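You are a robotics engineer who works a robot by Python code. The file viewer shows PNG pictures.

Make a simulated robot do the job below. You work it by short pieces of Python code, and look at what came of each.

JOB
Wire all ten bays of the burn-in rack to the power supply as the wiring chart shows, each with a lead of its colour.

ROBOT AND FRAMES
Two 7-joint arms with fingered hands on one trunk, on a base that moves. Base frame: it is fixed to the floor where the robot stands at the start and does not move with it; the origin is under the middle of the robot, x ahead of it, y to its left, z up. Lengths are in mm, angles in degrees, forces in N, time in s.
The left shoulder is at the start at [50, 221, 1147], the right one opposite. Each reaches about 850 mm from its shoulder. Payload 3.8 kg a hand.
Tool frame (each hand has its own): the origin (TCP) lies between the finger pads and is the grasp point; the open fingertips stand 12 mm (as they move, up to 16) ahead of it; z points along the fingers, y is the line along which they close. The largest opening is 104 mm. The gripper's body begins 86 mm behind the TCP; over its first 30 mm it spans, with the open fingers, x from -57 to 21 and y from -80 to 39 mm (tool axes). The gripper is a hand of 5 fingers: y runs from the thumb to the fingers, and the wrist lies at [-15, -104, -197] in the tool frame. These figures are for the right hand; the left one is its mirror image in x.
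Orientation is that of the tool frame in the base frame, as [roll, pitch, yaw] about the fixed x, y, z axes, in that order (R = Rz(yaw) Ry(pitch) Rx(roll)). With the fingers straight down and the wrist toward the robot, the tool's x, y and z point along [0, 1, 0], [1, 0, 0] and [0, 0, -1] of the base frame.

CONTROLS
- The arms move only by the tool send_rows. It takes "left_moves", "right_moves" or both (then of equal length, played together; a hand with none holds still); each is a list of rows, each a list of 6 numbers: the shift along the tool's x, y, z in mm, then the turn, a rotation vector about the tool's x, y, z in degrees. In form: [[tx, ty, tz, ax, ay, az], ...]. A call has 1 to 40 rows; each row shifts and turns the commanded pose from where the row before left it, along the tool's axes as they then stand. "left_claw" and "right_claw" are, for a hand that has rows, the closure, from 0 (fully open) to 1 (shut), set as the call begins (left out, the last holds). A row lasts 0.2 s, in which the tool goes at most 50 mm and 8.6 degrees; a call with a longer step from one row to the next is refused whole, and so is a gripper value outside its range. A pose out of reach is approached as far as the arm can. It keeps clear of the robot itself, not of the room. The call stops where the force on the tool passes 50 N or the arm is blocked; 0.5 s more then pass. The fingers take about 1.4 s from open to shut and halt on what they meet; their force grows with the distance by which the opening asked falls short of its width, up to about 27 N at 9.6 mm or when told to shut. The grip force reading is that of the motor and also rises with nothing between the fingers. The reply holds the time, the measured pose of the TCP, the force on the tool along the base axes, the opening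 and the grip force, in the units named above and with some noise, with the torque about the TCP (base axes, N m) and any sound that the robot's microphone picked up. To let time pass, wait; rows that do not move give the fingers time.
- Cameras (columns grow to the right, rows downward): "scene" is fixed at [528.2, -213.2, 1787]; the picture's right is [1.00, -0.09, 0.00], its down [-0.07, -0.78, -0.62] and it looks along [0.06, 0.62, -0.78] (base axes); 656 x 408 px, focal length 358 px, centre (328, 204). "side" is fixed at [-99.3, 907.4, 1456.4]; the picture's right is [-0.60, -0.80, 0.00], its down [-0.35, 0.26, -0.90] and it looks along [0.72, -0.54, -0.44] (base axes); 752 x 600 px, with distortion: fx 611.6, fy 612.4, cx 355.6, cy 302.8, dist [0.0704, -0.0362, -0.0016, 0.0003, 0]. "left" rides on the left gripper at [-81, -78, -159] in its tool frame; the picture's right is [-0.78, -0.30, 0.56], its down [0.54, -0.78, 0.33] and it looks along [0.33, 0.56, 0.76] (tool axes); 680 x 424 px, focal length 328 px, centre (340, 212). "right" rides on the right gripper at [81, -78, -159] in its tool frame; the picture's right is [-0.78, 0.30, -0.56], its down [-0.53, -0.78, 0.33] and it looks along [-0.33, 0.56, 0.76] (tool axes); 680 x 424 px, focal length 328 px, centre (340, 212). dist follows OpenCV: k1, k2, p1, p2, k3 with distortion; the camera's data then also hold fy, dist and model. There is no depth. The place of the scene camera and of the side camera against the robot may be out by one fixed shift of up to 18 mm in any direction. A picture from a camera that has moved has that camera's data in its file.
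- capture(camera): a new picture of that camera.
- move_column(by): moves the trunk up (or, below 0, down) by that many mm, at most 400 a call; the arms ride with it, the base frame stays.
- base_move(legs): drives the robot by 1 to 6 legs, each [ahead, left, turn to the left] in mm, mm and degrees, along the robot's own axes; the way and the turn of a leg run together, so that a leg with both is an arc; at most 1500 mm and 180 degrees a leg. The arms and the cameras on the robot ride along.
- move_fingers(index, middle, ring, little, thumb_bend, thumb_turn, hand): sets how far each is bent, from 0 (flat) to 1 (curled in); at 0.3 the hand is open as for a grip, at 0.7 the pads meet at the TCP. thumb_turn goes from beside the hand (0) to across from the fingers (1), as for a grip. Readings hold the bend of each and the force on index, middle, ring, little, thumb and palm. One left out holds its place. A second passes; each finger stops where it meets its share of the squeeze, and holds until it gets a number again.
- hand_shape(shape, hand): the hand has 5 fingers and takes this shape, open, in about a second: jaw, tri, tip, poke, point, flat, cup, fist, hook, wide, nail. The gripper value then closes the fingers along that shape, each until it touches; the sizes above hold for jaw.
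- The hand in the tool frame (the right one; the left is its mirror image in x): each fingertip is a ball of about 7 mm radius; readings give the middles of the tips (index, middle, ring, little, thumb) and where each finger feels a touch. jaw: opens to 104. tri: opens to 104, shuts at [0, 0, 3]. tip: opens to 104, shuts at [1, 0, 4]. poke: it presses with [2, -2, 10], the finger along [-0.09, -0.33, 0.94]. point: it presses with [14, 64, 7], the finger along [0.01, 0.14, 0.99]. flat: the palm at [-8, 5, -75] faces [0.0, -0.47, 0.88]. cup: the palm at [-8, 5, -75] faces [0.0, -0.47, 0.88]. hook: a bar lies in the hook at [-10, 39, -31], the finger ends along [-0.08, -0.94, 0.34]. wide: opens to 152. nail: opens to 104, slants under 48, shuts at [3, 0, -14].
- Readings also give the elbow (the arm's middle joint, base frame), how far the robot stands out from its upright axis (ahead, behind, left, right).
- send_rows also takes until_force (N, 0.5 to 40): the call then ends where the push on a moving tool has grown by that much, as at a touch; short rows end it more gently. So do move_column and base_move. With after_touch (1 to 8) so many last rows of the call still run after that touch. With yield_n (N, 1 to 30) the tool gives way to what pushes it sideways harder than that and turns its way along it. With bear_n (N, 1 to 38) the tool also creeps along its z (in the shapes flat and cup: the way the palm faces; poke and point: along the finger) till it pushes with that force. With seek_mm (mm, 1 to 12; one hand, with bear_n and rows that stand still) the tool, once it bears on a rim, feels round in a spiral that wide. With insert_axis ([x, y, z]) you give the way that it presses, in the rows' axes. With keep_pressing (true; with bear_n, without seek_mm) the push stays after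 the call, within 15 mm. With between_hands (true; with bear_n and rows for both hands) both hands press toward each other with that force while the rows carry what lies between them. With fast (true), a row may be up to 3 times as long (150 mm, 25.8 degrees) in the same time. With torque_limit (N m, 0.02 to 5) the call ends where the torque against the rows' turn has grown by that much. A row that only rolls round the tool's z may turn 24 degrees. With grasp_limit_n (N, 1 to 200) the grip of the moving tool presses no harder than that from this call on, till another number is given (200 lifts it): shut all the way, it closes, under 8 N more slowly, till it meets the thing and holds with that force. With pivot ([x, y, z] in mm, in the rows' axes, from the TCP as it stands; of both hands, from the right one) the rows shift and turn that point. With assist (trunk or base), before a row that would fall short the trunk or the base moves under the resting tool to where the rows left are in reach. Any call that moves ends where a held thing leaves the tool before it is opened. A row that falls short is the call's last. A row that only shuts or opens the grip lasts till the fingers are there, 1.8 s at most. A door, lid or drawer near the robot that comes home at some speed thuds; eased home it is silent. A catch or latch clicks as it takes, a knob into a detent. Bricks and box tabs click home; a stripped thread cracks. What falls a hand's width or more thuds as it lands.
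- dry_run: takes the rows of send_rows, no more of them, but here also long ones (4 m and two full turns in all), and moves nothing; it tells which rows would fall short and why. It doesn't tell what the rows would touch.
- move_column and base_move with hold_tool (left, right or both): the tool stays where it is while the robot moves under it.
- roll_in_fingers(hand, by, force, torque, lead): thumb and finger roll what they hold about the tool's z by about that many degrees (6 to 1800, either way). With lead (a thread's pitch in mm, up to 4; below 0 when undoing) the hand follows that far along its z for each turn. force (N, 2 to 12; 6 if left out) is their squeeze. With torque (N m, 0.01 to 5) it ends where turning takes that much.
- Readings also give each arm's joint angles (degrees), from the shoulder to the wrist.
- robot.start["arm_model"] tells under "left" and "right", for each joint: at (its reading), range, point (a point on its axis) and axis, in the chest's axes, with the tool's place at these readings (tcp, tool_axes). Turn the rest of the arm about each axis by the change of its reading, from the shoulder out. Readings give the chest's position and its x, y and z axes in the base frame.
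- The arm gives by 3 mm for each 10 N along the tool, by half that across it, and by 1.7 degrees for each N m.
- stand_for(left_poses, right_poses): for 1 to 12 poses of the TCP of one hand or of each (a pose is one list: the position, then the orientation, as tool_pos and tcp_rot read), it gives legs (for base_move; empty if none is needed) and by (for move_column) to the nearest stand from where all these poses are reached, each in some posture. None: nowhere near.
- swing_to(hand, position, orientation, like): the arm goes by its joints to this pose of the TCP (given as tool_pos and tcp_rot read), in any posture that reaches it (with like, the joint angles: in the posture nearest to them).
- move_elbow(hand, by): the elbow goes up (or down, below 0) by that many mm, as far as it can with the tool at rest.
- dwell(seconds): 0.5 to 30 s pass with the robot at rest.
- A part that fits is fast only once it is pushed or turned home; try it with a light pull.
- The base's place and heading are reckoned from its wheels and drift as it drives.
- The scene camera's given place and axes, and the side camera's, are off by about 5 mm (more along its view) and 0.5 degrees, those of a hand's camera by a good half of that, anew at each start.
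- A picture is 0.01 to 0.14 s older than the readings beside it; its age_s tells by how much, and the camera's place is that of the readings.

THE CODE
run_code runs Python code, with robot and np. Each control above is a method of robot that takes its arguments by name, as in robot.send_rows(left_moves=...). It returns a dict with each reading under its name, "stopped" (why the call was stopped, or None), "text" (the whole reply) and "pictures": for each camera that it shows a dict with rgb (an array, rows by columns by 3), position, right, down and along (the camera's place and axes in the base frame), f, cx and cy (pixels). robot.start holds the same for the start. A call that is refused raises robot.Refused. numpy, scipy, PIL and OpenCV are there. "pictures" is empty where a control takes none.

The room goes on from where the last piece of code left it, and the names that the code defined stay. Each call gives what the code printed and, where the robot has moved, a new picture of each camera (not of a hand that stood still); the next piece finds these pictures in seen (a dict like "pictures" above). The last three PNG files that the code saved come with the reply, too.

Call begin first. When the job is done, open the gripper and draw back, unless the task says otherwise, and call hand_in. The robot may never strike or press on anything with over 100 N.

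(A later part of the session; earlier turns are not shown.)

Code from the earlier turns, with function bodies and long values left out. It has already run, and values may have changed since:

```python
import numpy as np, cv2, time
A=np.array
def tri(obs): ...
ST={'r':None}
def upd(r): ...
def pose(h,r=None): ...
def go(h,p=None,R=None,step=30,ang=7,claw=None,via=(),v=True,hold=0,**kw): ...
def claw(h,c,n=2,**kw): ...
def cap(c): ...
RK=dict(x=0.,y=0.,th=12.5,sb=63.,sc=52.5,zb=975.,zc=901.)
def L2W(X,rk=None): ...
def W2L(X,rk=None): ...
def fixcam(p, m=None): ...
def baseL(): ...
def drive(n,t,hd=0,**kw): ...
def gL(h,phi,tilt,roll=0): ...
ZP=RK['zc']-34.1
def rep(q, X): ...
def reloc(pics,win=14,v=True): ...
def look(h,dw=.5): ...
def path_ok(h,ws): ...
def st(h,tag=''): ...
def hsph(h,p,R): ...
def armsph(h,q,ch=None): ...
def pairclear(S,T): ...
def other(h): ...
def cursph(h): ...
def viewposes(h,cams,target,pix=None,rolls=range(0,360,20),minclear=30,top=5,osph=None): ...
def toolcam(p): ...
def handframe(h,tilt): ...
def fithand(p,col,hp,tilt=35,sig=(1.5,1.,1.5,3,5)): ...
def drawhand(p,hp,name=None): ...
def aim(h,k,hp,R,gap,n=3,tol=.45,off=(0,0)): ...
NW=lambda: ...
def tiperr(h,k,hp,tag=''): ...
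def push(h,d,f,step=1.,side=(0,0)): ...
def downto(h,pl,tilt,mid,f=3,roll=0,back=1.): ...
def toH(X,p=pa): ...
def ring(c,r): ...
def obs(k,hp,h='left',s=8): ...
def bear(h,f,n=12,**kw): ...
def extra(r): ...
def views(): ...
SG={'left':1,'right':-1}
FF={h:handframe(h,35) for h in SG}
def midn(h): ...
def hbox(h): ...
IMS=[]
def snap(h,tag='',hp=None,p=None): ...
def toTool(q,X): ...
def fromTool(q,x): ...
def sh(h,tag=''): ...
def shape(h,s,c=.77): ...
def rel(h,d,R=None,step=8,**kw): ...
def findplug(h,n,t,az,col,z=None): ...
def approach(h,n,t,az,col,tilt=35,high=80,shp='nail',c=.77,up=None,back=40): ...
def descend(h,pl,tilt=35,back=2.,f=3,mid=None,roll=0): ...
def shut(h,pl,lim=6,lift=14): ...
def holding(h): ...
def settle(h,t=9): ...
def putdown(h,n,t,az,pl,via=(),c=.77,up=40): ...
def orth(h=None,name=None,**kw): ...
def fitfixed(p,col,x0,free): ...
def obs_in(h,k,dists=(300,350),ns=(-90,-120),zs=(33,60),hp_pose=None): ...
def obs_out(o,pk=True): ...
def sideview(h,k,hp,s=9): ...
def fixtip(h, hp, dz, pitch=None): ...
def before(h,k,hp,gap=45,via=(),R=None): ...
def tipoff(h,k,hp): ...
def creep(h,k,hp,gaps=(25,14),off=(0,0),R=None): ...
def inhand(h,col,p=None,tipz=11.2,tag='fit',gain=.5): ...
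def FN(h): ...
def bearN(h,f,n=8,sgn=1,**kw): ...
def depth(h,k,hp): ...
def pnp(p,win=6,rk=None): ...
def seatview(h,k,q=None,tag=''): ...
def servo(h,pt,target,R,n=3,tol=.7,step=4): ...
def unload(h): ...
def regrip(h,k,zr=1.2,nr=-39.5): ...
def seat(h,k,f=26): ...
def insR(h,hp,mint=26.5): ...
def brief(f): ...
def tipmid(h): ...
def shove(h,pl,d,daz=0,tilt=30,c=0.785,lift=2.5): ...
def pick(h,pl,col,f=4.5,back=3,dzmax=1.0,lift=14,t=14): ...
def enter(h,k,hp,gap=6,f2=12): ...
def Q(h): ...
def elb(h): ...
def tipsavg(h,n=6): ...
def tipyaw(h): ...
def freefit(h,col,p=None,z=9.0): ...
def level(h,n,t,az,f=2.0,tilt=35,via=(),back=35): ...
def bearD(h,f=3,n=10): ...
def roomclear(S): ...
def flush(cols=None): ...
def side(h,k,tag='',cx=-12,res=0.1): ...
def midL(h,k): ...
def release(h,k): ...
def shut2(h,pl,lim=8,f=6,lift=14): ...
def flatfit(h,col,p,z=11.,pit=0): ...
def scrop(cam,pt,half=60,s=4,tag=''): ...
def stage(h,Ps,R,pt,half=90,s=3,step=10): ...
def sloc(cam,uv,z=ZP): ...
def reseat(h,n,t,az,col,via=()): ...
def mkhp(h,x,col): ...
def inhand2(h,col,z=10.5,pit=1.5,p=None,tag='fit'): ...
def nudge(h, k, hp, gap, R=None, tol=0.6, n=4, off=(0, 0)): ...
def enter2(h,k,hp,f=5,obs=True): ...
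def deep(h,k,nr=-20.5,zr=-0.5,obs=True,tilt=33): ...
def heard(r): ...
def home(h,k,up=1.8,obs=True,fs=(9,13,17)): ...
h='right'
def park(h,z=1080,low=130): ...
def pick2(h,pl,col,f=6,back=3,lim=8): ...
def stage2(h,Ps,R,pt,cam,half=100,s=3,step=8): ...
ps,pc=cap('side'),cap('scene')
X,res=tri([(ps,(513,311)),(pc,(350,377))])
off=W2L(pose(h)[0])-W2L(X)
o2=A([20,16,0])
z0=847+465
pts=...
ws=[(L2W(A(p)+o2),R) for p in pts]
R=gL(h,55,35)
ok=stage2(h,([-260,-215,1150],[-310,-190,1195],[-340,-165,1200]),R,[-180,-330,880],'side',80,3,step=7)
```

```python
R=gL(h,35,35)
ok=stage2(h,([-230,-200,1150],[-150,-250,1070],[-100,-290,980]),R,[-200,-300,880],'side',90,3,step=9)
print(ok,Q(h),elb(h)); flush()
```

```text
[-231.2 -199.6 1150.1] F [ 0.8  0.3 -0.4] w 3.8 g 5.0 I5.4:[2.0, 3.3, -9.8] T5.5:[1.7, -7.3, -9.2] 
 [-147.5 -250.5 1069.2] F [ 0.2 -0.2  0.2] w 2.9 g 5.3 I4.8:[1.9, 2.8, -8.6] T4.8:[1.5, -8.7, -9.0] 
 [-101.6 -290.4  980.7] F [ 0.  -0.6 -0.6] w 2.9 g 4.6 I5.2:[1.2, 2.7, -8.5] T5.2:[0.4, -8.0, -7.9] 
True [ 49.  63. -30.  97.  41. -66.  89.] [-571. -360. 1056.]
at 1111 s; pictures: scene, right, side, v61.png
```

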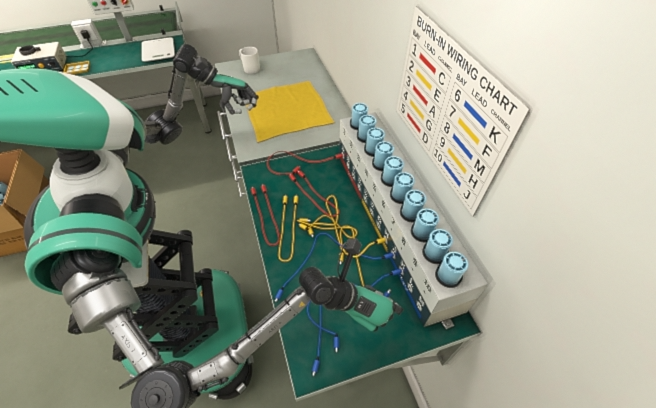

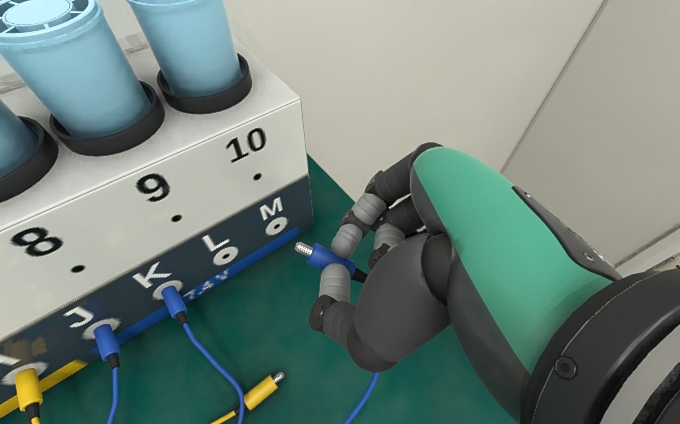

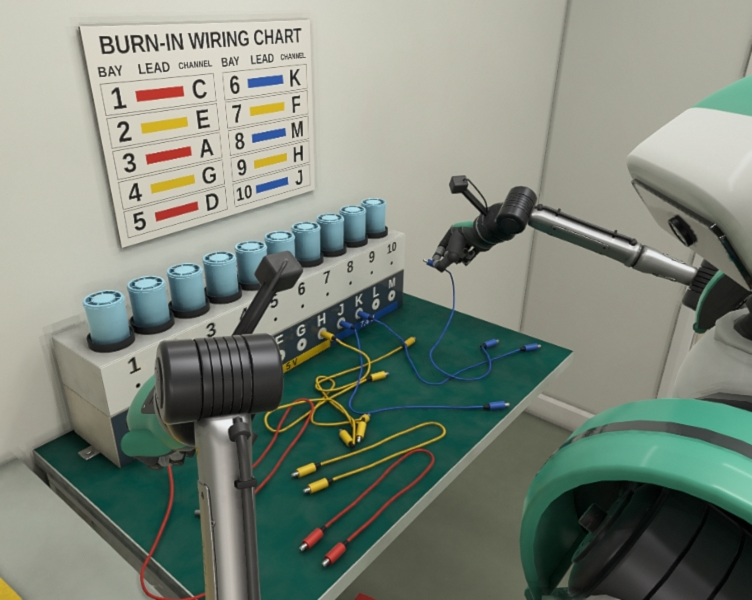

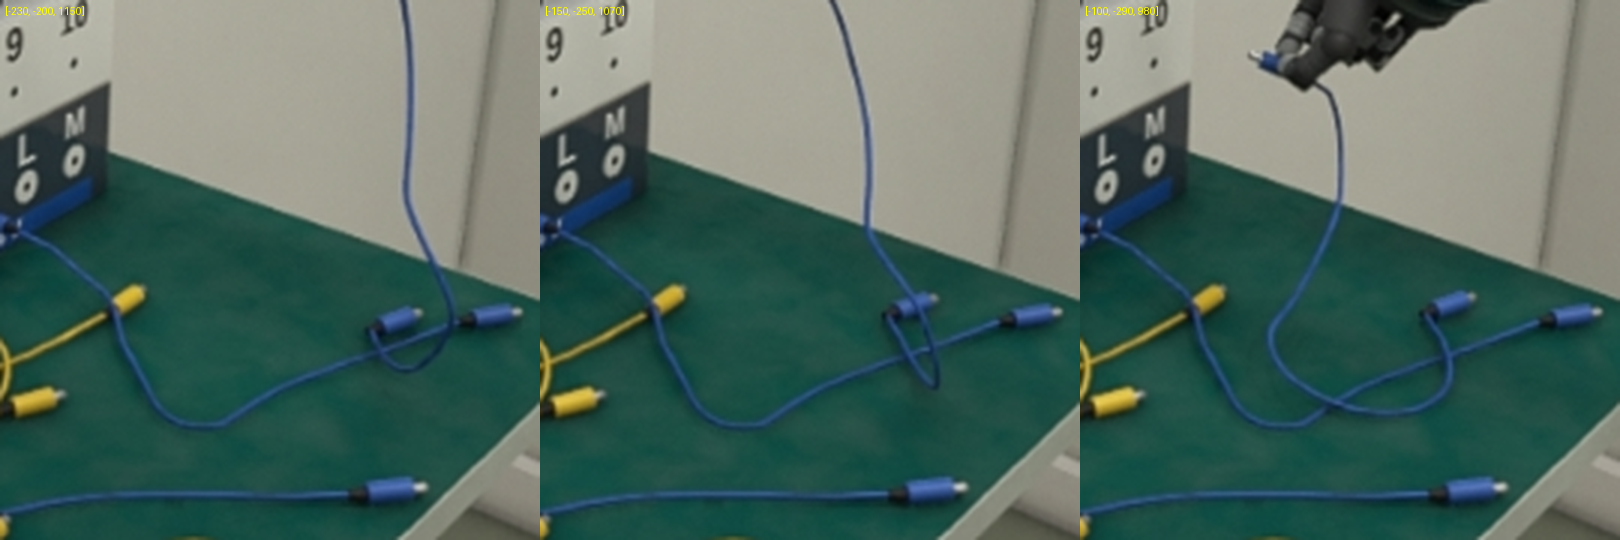

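```python
def setdown(h,n,t,az,col,via=(),c=0.79):
    R=gL(h,az,35); cc=FF[h]@A([-2,-2*SG[h],8.])
    P=L2W([n,t,ZP])-R@cc
    ws=list(via)+[(P+[0,0,12],R)]
    if not path_ok(h,ws): return
    go(h,*ws[-1],via=ws[:-1],step=9,ang=3,v=False)
    go(h,P+[0,0,3],R,step=2,v=False)
    bearD(h,3,8); sh(h,'set')
    claw(h,c,4); upd(robot.dwell(seconds=1)); sh(h,'open')
    p=look(h); F=FF[h]
    zc=(F.T@(p['tR'].T@(L2W([n,t,ZP])-p['tp'])))[2]
    x,rms=fitfixed(p,col,A([-2.,-2.*SG[h],zc,0.,0.]),[0,1,3]); print('lies',x.round(1),round(rms,3))
    hp=mkhp(h,x,col); snap(h,'lies',hp,p)
    c=p['tp']+p['tR']@hp['c']; a=p['tR']@hp['a']; az=np.degrees(np.arctan2(a[1],a[0]))
    return dict(c=c,cr=c,az=az,azL=az-RK['th'],L=W2L(c),col=col,x=x)
pl=setdown(h,-92,-315,15,'b',via=[(L2W([-105,-305,905]),gL(h,20,35))])
print(pl['L'],pl['azL']); flush()
```

```text
set [ -90.1 -314.5  843.3] F [2.7 0.3 2.7] w 3.2 g 11.1 I10.5:[0.9, 2.3, -8.0] T10.4:[0.5, -8.7, -8.3] 
open [ -90.3 -315.6  842.4] F [-0.6 -1.   0. ] w 22.7 g 0.1  
lies [  0.3   2.7  10.6 -15.5   0. ] 0.07
[ -90.61 -312.88  852.98] -0.7451952452041564
at 1121 s; pictures: scene, right, side, v62.png
```

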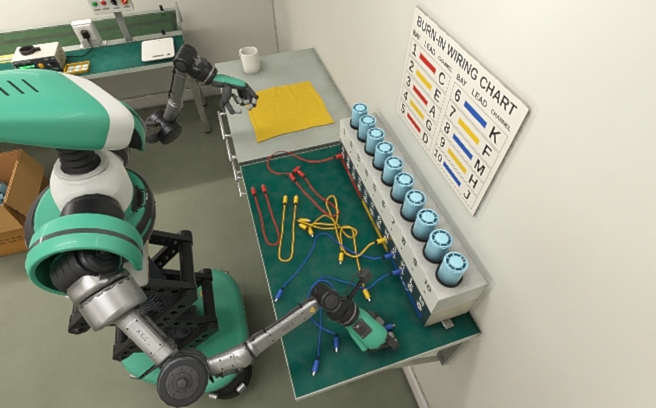

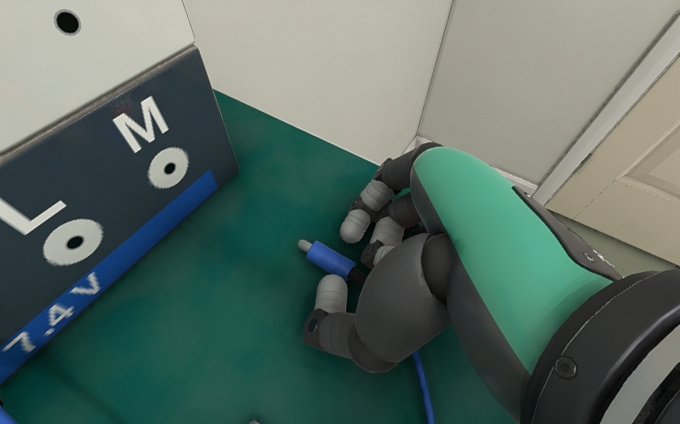

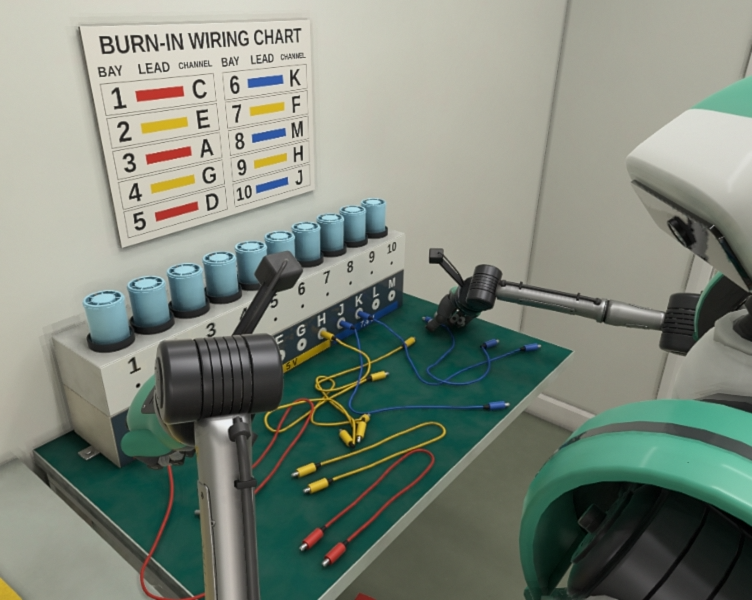

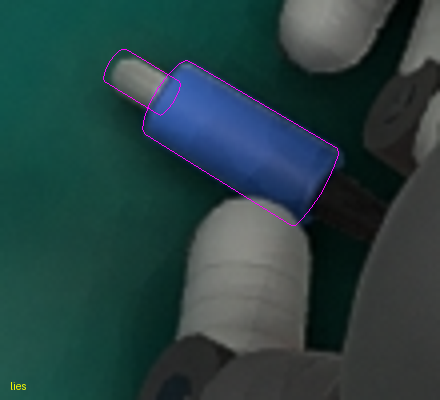

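```python
def pick2(h,pl,col,f=6,back=3,lim=8):
    descend(h,pl,f=f,back=back)
    c=handframe(h,35).T@(pl['ct']-midn(h))
    if c[2]<-5 or abs(c[1])>5:
        print('NOT DOWN / off centre',c.round(1)); return None
    if not shut2(h,pl,lim=lim):
        print('NOT HOLDING'); return None
    IMS.pop()
    return inhand2(h,col,9,3)
def present(h,k,col,via=(),zs=(60,),**kw):
    hp=inhand2(h,col,9,3); IMS.pop()
    if not before(h,k,hp,via=via): print('before failed'); return None
    hp=inhand2(h,col,9,3); IMS.pop()
    p,R=pose(h)
    if not path_ok(h,[(p+NW()*62,R)]): return None
    creep(h,k,hp,gaps=(25,),R=insR(h,hp))
    print(' at',nudge(h,k,hp,8).round(1),Q(h))
    if obs_in(h,k,zs=zs,**kw): sideview(h,k,hp)
    return hp
rel(h,[0,0,25],step=6)
pl=approach(h,-90.6,-312.9,0,'b',high=0)
hp=pl and pick2(h,pl,'b')
if hp: hp=present(h,'M','b')
flush()
```

```text
q [ 40.  52. -33.  97.  12. -86. 125.] elbow [-567. -323. 1000.]
plug [ -90.  -313.3  853. ] az -0.1 lm 0 rep [ 0. -0.  0.] rms 0.089
down [ -85.8 -313.9  841.3] F [1.3 0.7 5.8] w 24.3 g 0.1 R3.1:[-34.1, 23.9, -29.2] L2.6:[-45.3, 10.7, -41.5] 
plug from pinch (along,left,up) [ 1.7 -0.6 -1.5] lm 0 dz -1.0
shut [ -84.8 -315.8  839.5] F [-0.5 -2.4  6. ] w 6.0 g 7.9 I9.0:[3.9, 4.2, -12.1] R0.7:[-33.2, 17.4, -30.0] L1.8:[-47.3, 10.5, -39.3] T8.7:[3.0, -8.3, -11.8] 
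lift [ -86.2 -314.4  850.5] F [-0.5 -0.5 -0.1] w 5.3 g 3.6 I3.7:[3.1, 4.0, -12.5] T3.5:[1.8, -6.8, -12.8] 
inhand [-4.1  1.9  9.   5.5  3. ] tip [17.2  3.9 10.1] 0.19
inhand [-4.2  1.9  9.   5.4  3. ] tip [17.2  3.9 10.1] 0.188
before [ -62.2 -299.5  878.6] F [-0.1  0.8  0. ] w 5.3 g 3.8 I3.6:[3.3, 3.8, -11.9] T3.3:[2.1, -7.5, -12.7] 
q [ 57.  35. -38.  72.   6. -89. 119.] elbow [-483. -260. 1006.]
inhand [-4.3  2.   9.   4.9  3. ] tip [17.1  3.8 10.1] 0.194
  gap 25 tip [-25.8   1.   -0.2] lm 6
 at [-7.8  0.7 -1.6] [ 64.  29. -39.  57.   3. -82. 117.]
view [-120.   54.  947.] [ 77.   3. -77.  57. -52.  50. -27.] m 26 cl 41
own lm 7 obs lm 5 tip [-8.   0.1 -1.5] axis [ 1.    0.   -0.03]
at 1151 s; pictures: scene, right, left, side, v63.png
```

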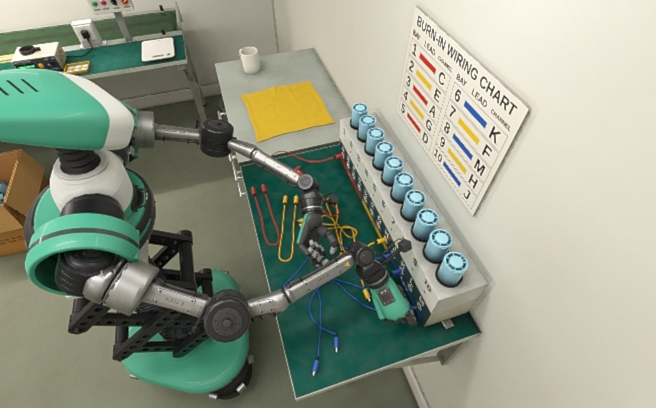

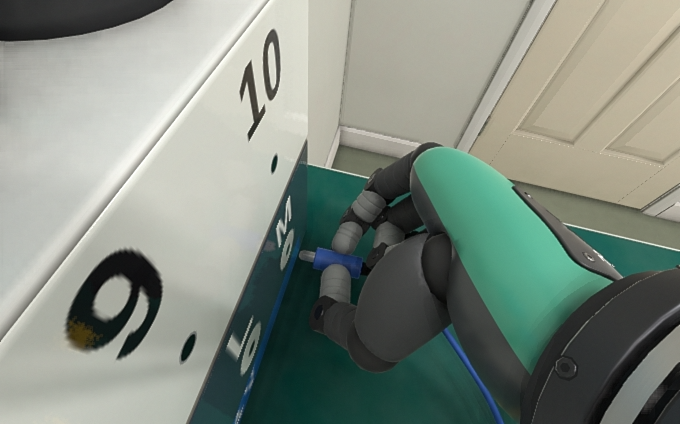

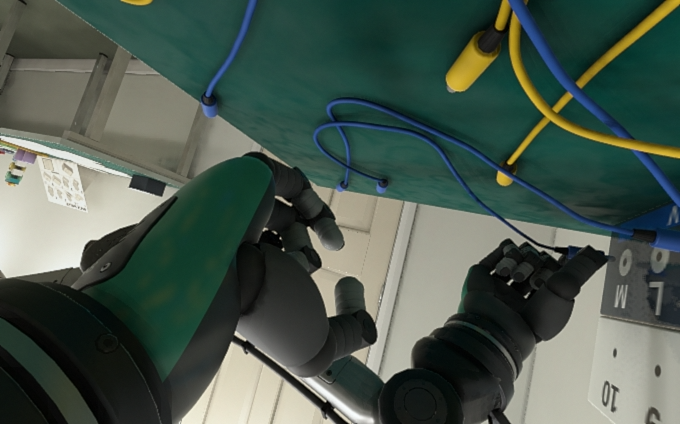

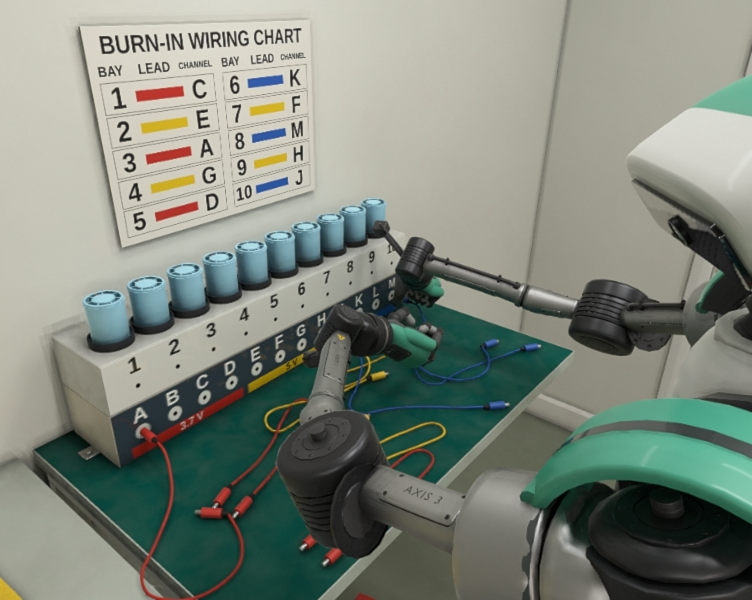

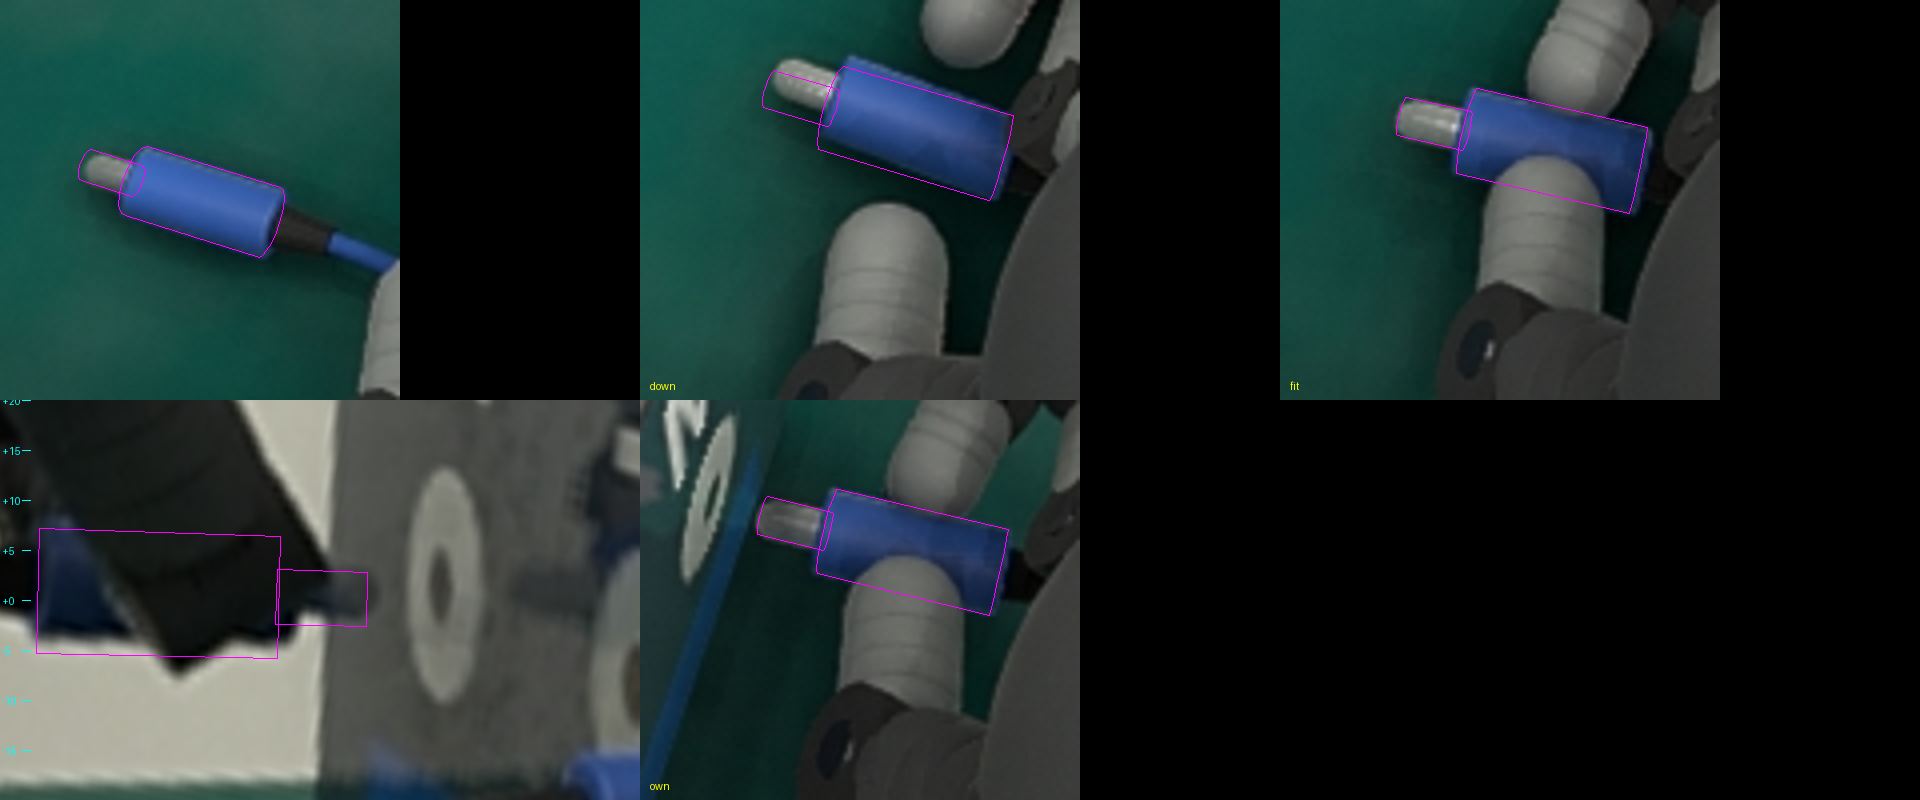

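```python
def pushall(h,k,hp,obs=True,fs=(9,13,17)):
    for f in fs:
        r=bearN(h,f,n=7,grasp_limit_n=24); sh(h,'b%d'%f); d=depth(h,k,hp); print(' depth',d.round(1))
        if heard(r): snap(h,'snap',hp); return True
        if not holding(h) or r[h+'_width']<3.4 or d[0]>13.5: break
    snap(h,'stopped',hp)
    if obs: side(h,k,'stopped')
    return False
hp=fixtip(h,hp,1.1)
d=enter2(h,'M',hp)
if d[0]>2:
    got=pushall(h,'M',hp); print(got)
    if got: release(h,'M'); side(h,'M','free')
flush()
```

```text
tip now [16.8  4.4 11.3] [4.91 3.  ]
 at [-2.   0.4  0.1]
mouth [ -13.5 -299.7  877.2] F [-2.7  0.5  0.1] w 5.1 g 7.6 I5.7:[2.8, 4.9, -10.6] T5.7:[2.5, -8.5, -12.3] 
 depth [ 1.8  0.5 -0. ]
b5 [ -13.3 -299.4  876.6] F [-3.5 -0.   0.1] w 4.4 g 11.9 I10.6:[4.5, 4.0, -8.9] T10.6:[4.3, -8.2, -10.5] 
 depth [ 2.   0.7 -0.6]
at 1157 s; pictures: scene, right, side, v64.png
```

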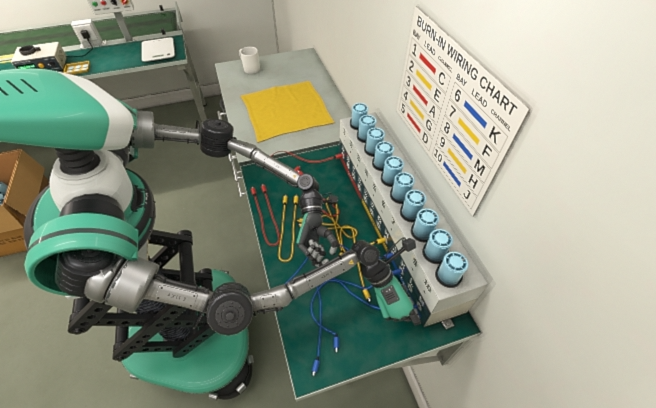

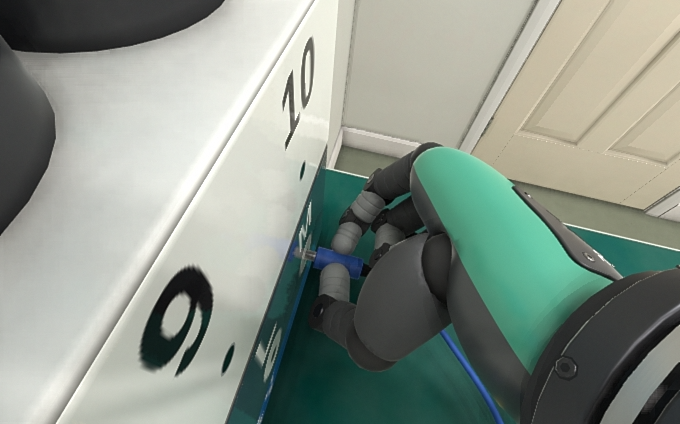

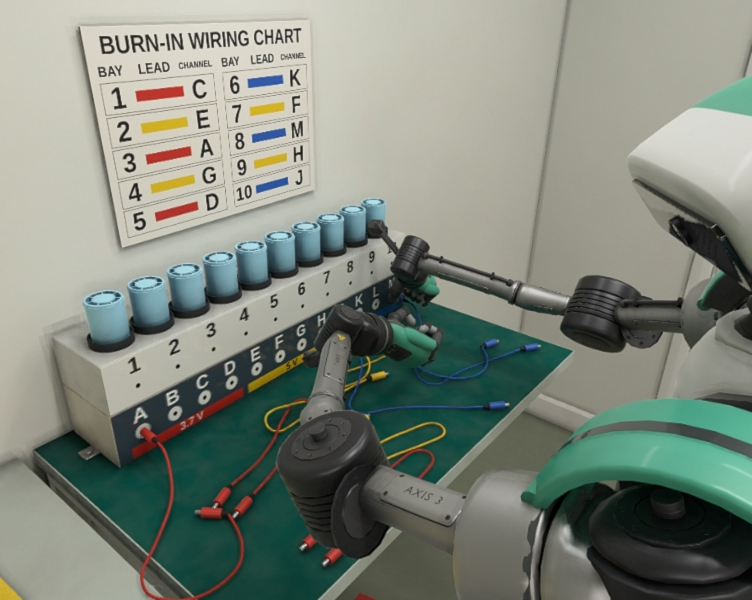

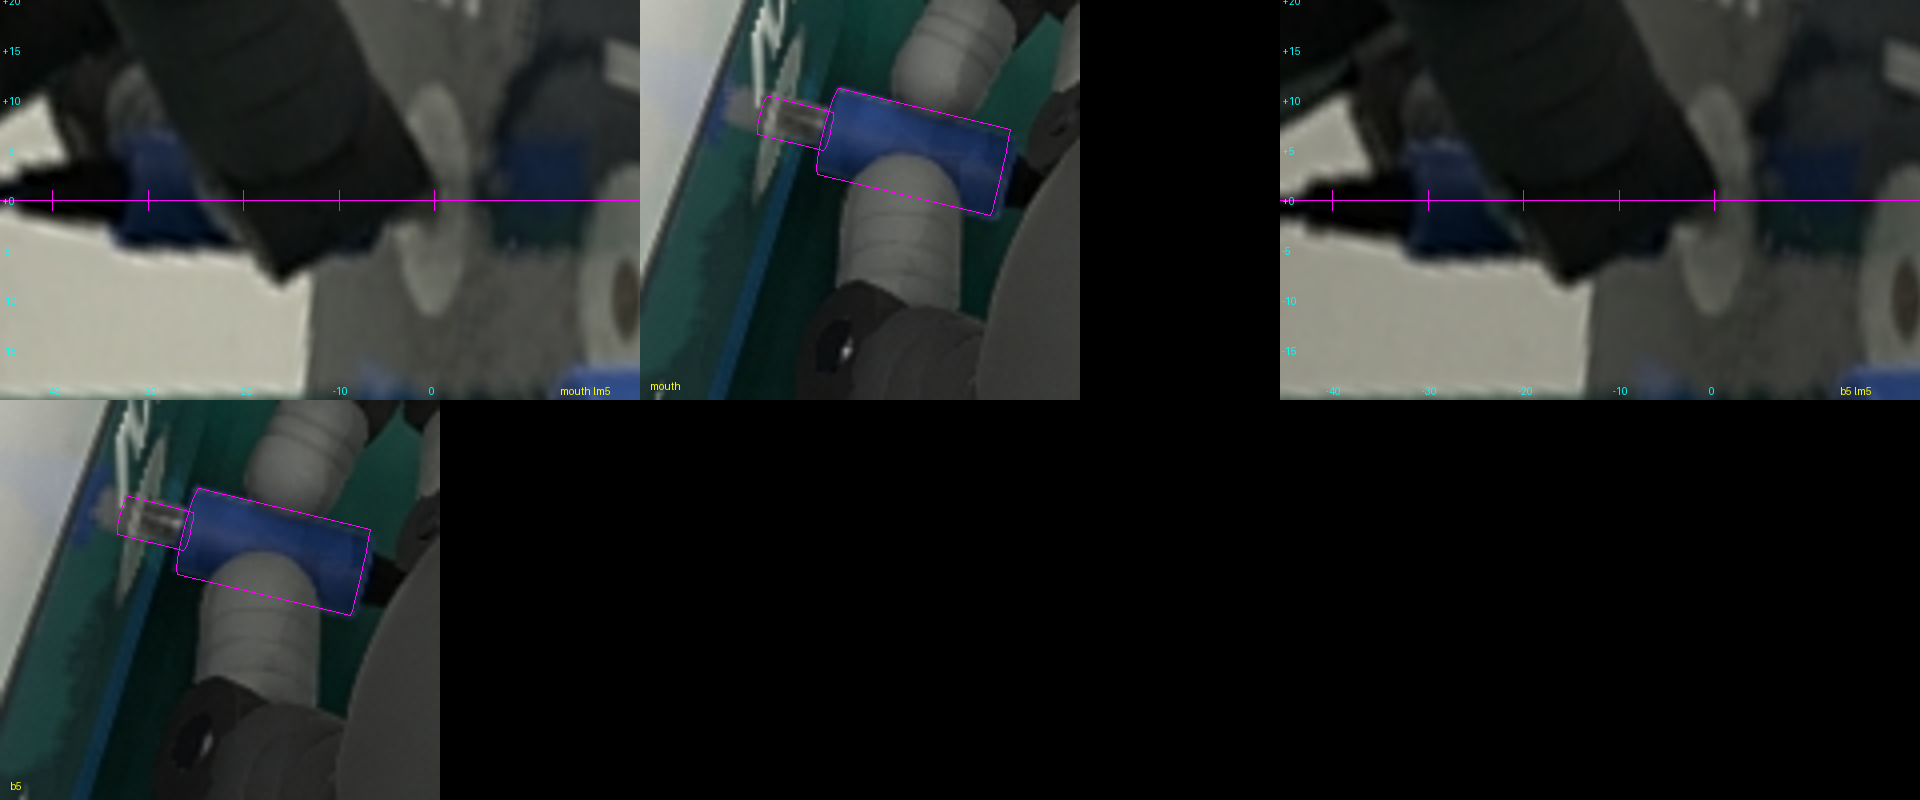

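```python
def finish(h,k,hp,obs=True):
    got=pushall(h,k,hp,obs)
    if not got and holding(h):
        print('-- regrip'); deep(h,k,nr=-19,obs=obs); 
        return False
    if got:
        release(h,k)
        if obs: side(h,k,'free')
    return got
got=finish(h,'M',hp); print(got)
flush()
```

```text
b9 [ -11.5 -298.6  876.7] F [-9.   1.7 -0.6] w 4.4 g 23.6 I20.5:[2.8, 4.3, -8.5] T21.2:[4.5, -7.8, -9.0] 
 depth [ 3.8  1.6 -0.5]
   >> ['heard: snap']
b13 [  -5.5 -299.8  876.9] F [-7.   0.1 -0.1] w 4.4 g 23.9 I21.1:[2.9, 3.0, -9.5] T21.1:[4.6, -7.5, -8.9] 
 depth [ 9.8  0.4 -0.3]
True
at 1166 s; pictures: scene, right, side, v65.png
```

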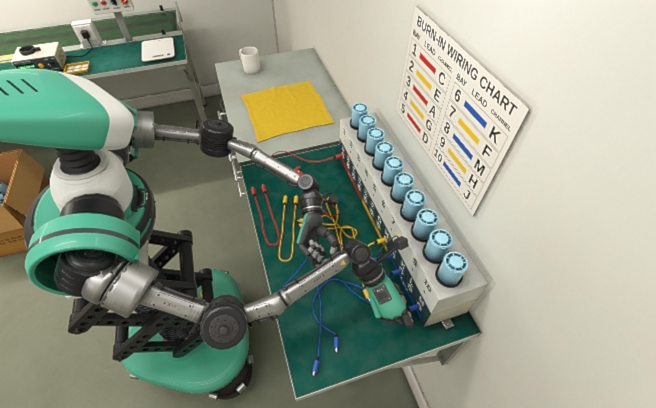

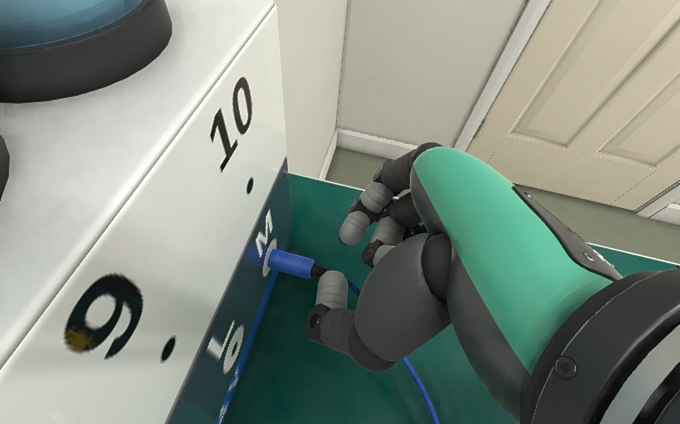

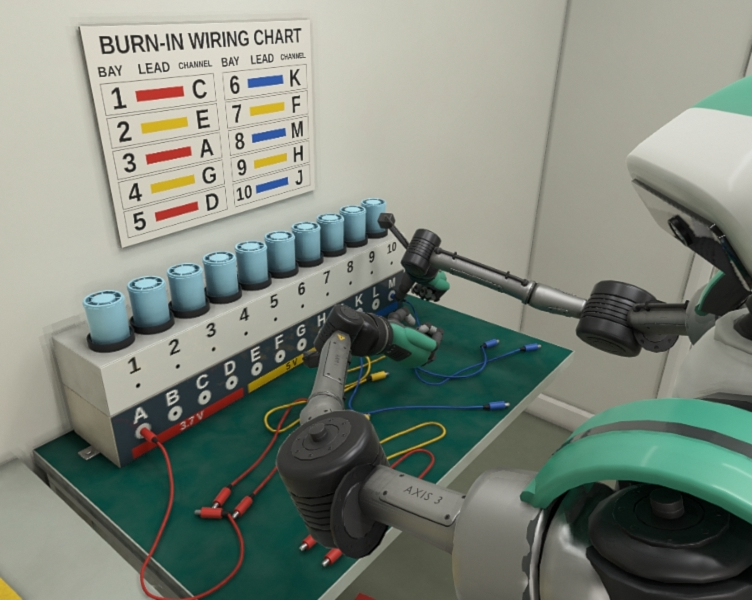

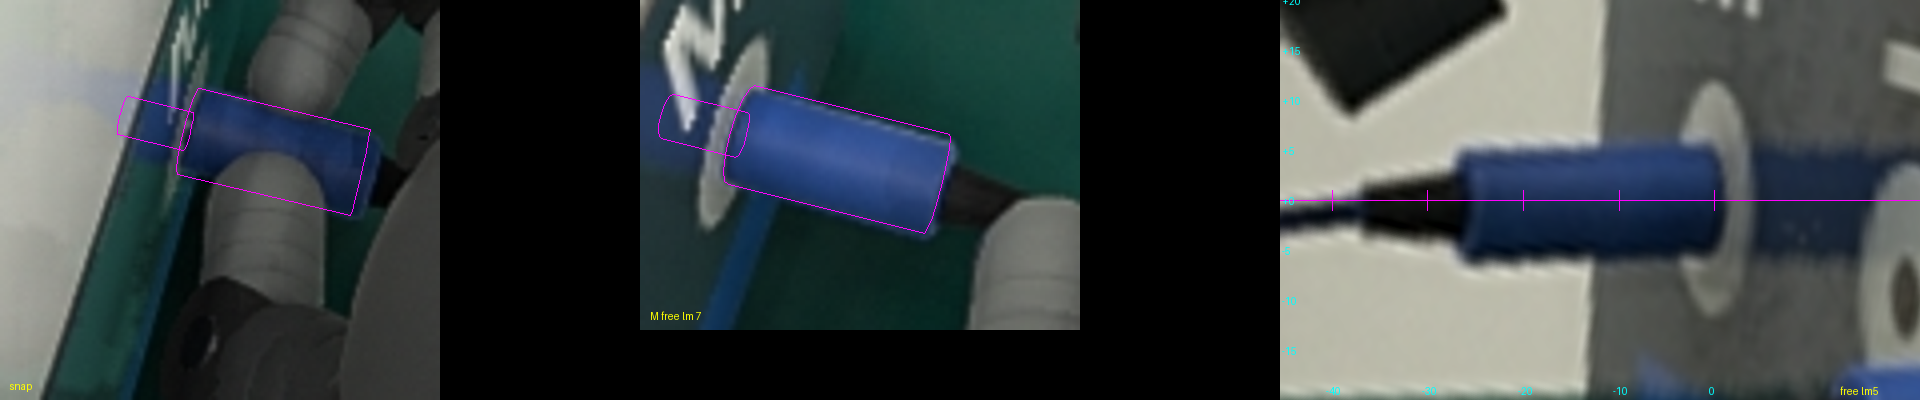

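```python
def pushall(h,k,hp,obs=True,fs=(9,13,17)):
    for f in fs:
        r=bearN(h,f,n=7,grasp_limit_n=24); sh(h,'b%d'%f); d=depth(h,k,hp); print(' depth',d.round(1))
        if heard(r):
            if FN(h)[0]>-12 and holding(h):
                bearN(h,14,n=6); sh(h,'firm'); print(' depth',depth(h,k,hp).round(1))
            snap(h,'snap',hp); return True
        if not holding(h) or r[h+'_width']<3.4 or d[0]>13.5: break
    snap(h,'stopped',hp)
    if obs: side(h,k,'stopped')
    return False
rel(h,[20,0,-4]); deep(h,'M',nr=-16,zr=0.5); IMS.clear()
claw(h,1,8,grasp_limit_n=10)
bearN(h,15,n=10,grasp_limit_n=24); sh(h,'b15'); print(midL(h,'M')); side(h,'M','pressed')
release(h,'M'); side(h,'M','free')
flush()
```

```text
deep kin [-18.3   0.6   1.5] cam [-13.4  -1.    0.4] lm 0
b15 [  -5.8 -299.8  874.2] F [-14.5   0.8  -0.6] w 6.5 g 24.2 I21.3:[4.1, 5.1, -11.0] T21.5:[2.5, -5.6, -12.4] 
[-13.9  -1.6   0.4]
at 1181 s; pictures: scene, right, side, v66.png
```

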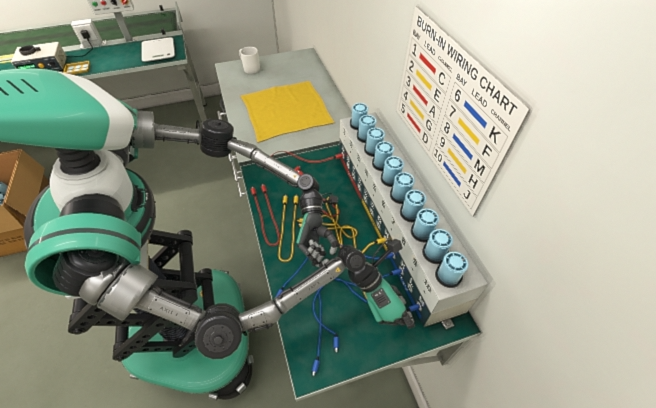

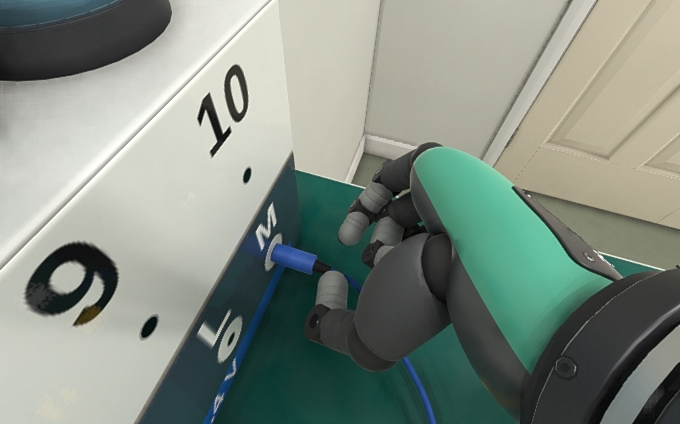

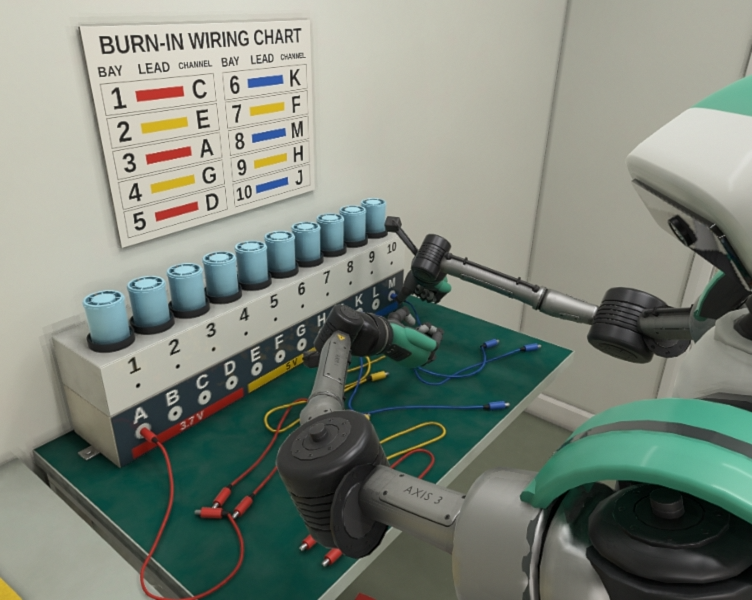

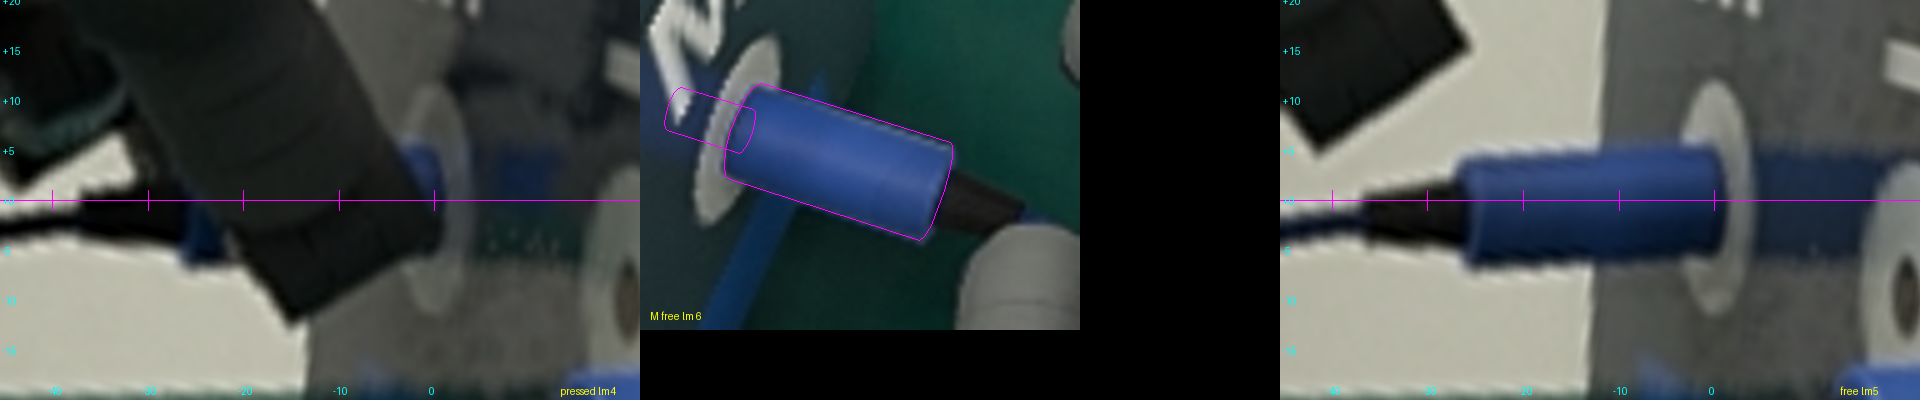

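```python
obs_out('left')
rel(h,[-50,0,50],step=15); rel(h,[-100,30,80],step=25); park('right')
drive(-730,-565)
reloc([look('left'),look('right')])
h='left'
R=gL(h,-70,35); P=L2W([-235,-60,985])
if path_ok(h,[(P,R)]): go(h,P,R,step=25,v=False)
q=orth(h,box=(-370,10,-410,60),res=0.45); print(Q(h),ST['r']['stands out'])
```

```text
park left None [-7.5, 76.1, 40.8, 135.3, 81.8, -73.4, 64.3]
 q [  27.   45.   19.  135.   64. -103.   55.] [-583.  553.  968.]
park right None [-3.2, 75.4, 36.6, 135.7, 80.8, -74.5, 64.9]
 q [  29.   42.   18.  136.   62. -105.   55.] [-587. -305.  962.]
base [-727.   -575.56   -0.72] None
reloc [20, 0] moved [-8.06  4.11  1.04] res 0.03
[ 18.  47.  37.  91.  67. -87.  14.] [538.0, 349.0, 652.0, 502.0]
at 1205 s; pictures: scene, right, left, side, o67.png
```

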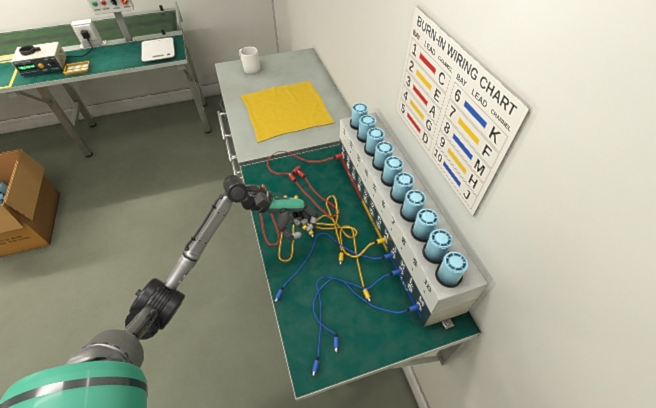

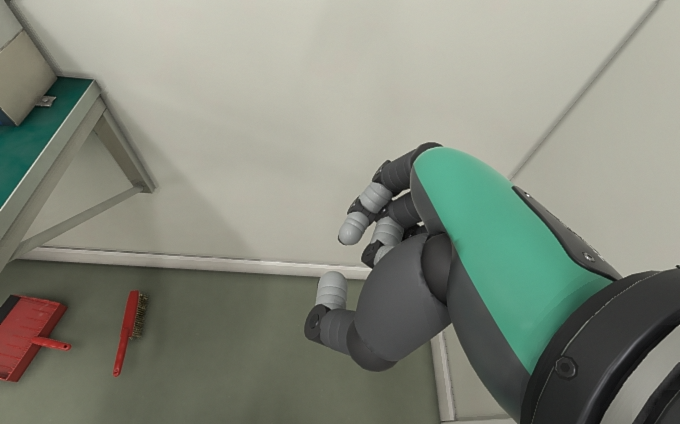

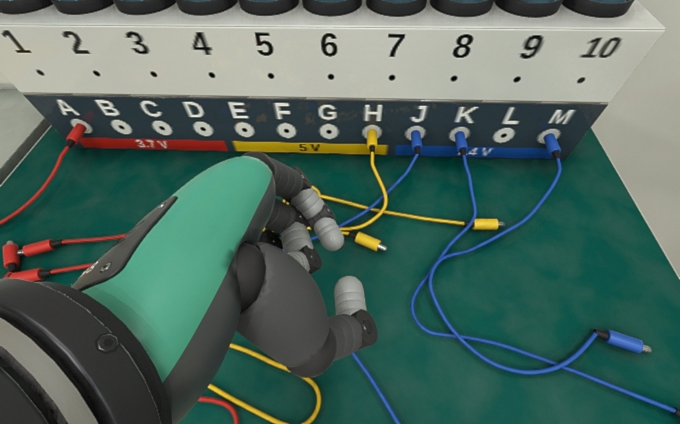

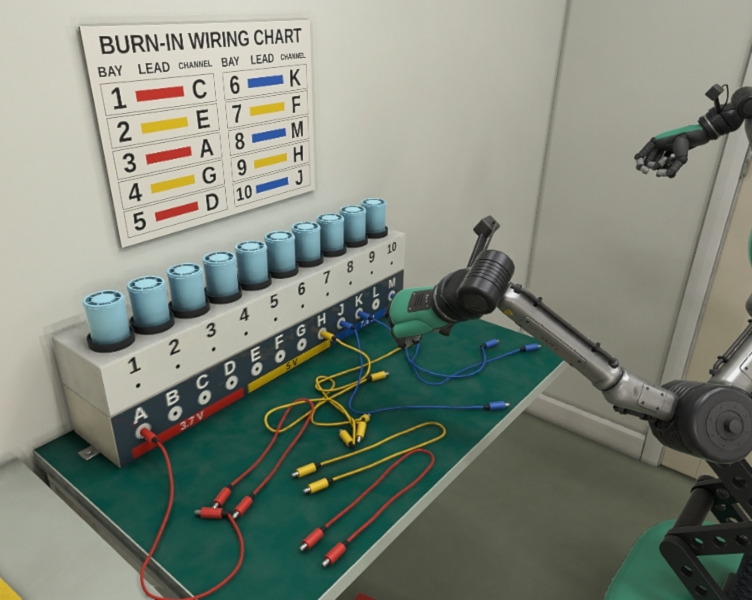

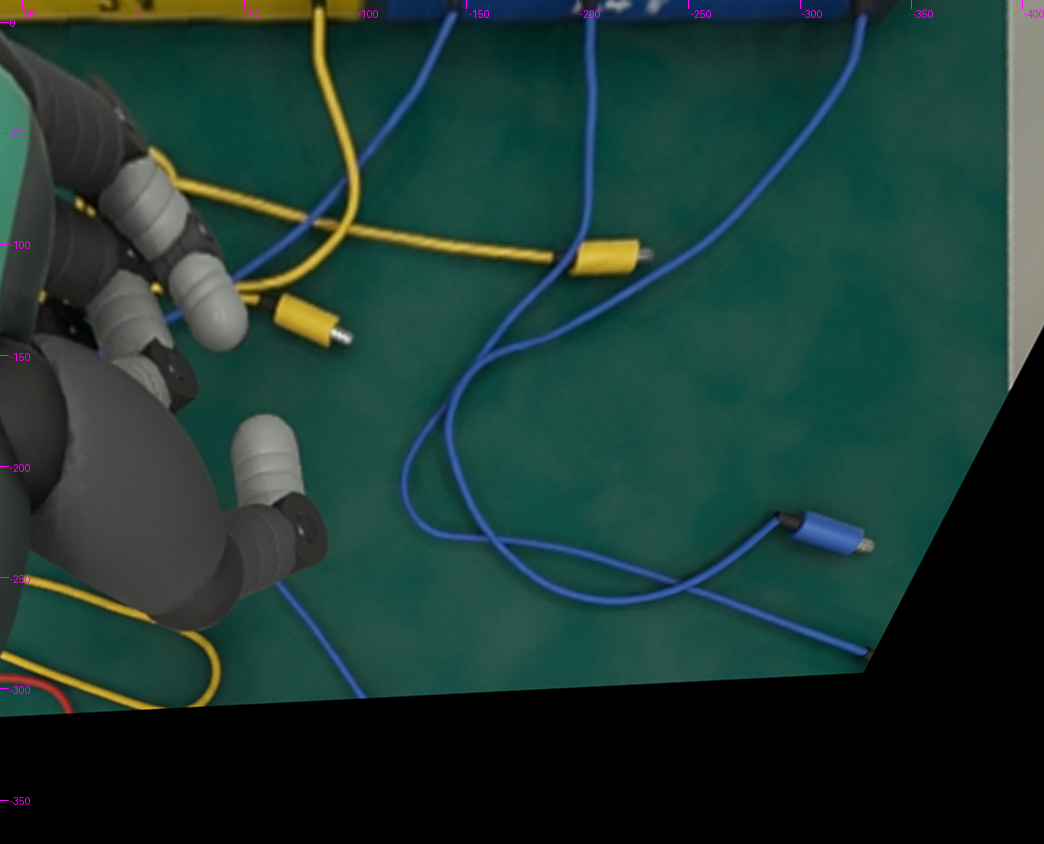

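```python
def sweep(h,pts,az,tilt=25,z=856.0,high=60):
    shape(h,'tip',1.0); upd(robot.send_rows(**{h+'_moves':[[0]*6]*3},grasp_limit_n=4))
    m=tipmid(h); R=gL(h,az,tilt)
    W=lambda p,dz=0:(L2W([p[0],p[1],z+dz])-R@m,R)
    ws=[W(pts[0],high+50),W(pts[0],high)]+[W(p) for p in pts]
    if not path_ok(h,ws): return
    go(h,*ws[1],via=ws[:1],step=25,v=False); scrop(h,[pts[0][0],pts[0][1],850],110,2,'above')
    r=go(h,*ws[2],step=5,v=False,until_force=6); sh(h,'down'); scrop(h,[pts[0][0],pts[0][1],850],110,2,'down')
    r=go(h,*ws[-1],via=ws[3:-1],step=6,v=False,hold=1); sh(h,'swept'); scrop(h,[pts[-1][0],pts[-1][1],850],110,2,'swept')
    d=A(pts[-2],float)-A(pts[-1],float); d=d/np.linalg.norm(d)*5
    rel(h,[d[0],d[1],10],step=5); rel(h,[0,0,60],step=15)
sweep(h,[(-78,-244),(-107,-264),(-178,-290)],-5)
pl=approach(h,-107,-212,-88,'y',high=50)
flush()
```

```text
down [ -77.3 -242.2  860.8] F [ 0.7 -0.3  0.4] w 0.0 g 3.9  
swept [-181.  -288.5  859.6] F [ 1.   0.8 -0.4] w 0.0 g 3.5  
q [ 43.  38.   5.  62.  67. -75.  -6.] elbow [-517. -172.  983.]
plug [-109.1 -210.4  853. ] az -87.9 lm 10 rep [-0.1  0.3 -0.6] rms 0.113
at 1231 s; pictures: scene, left, side, v68.png
```

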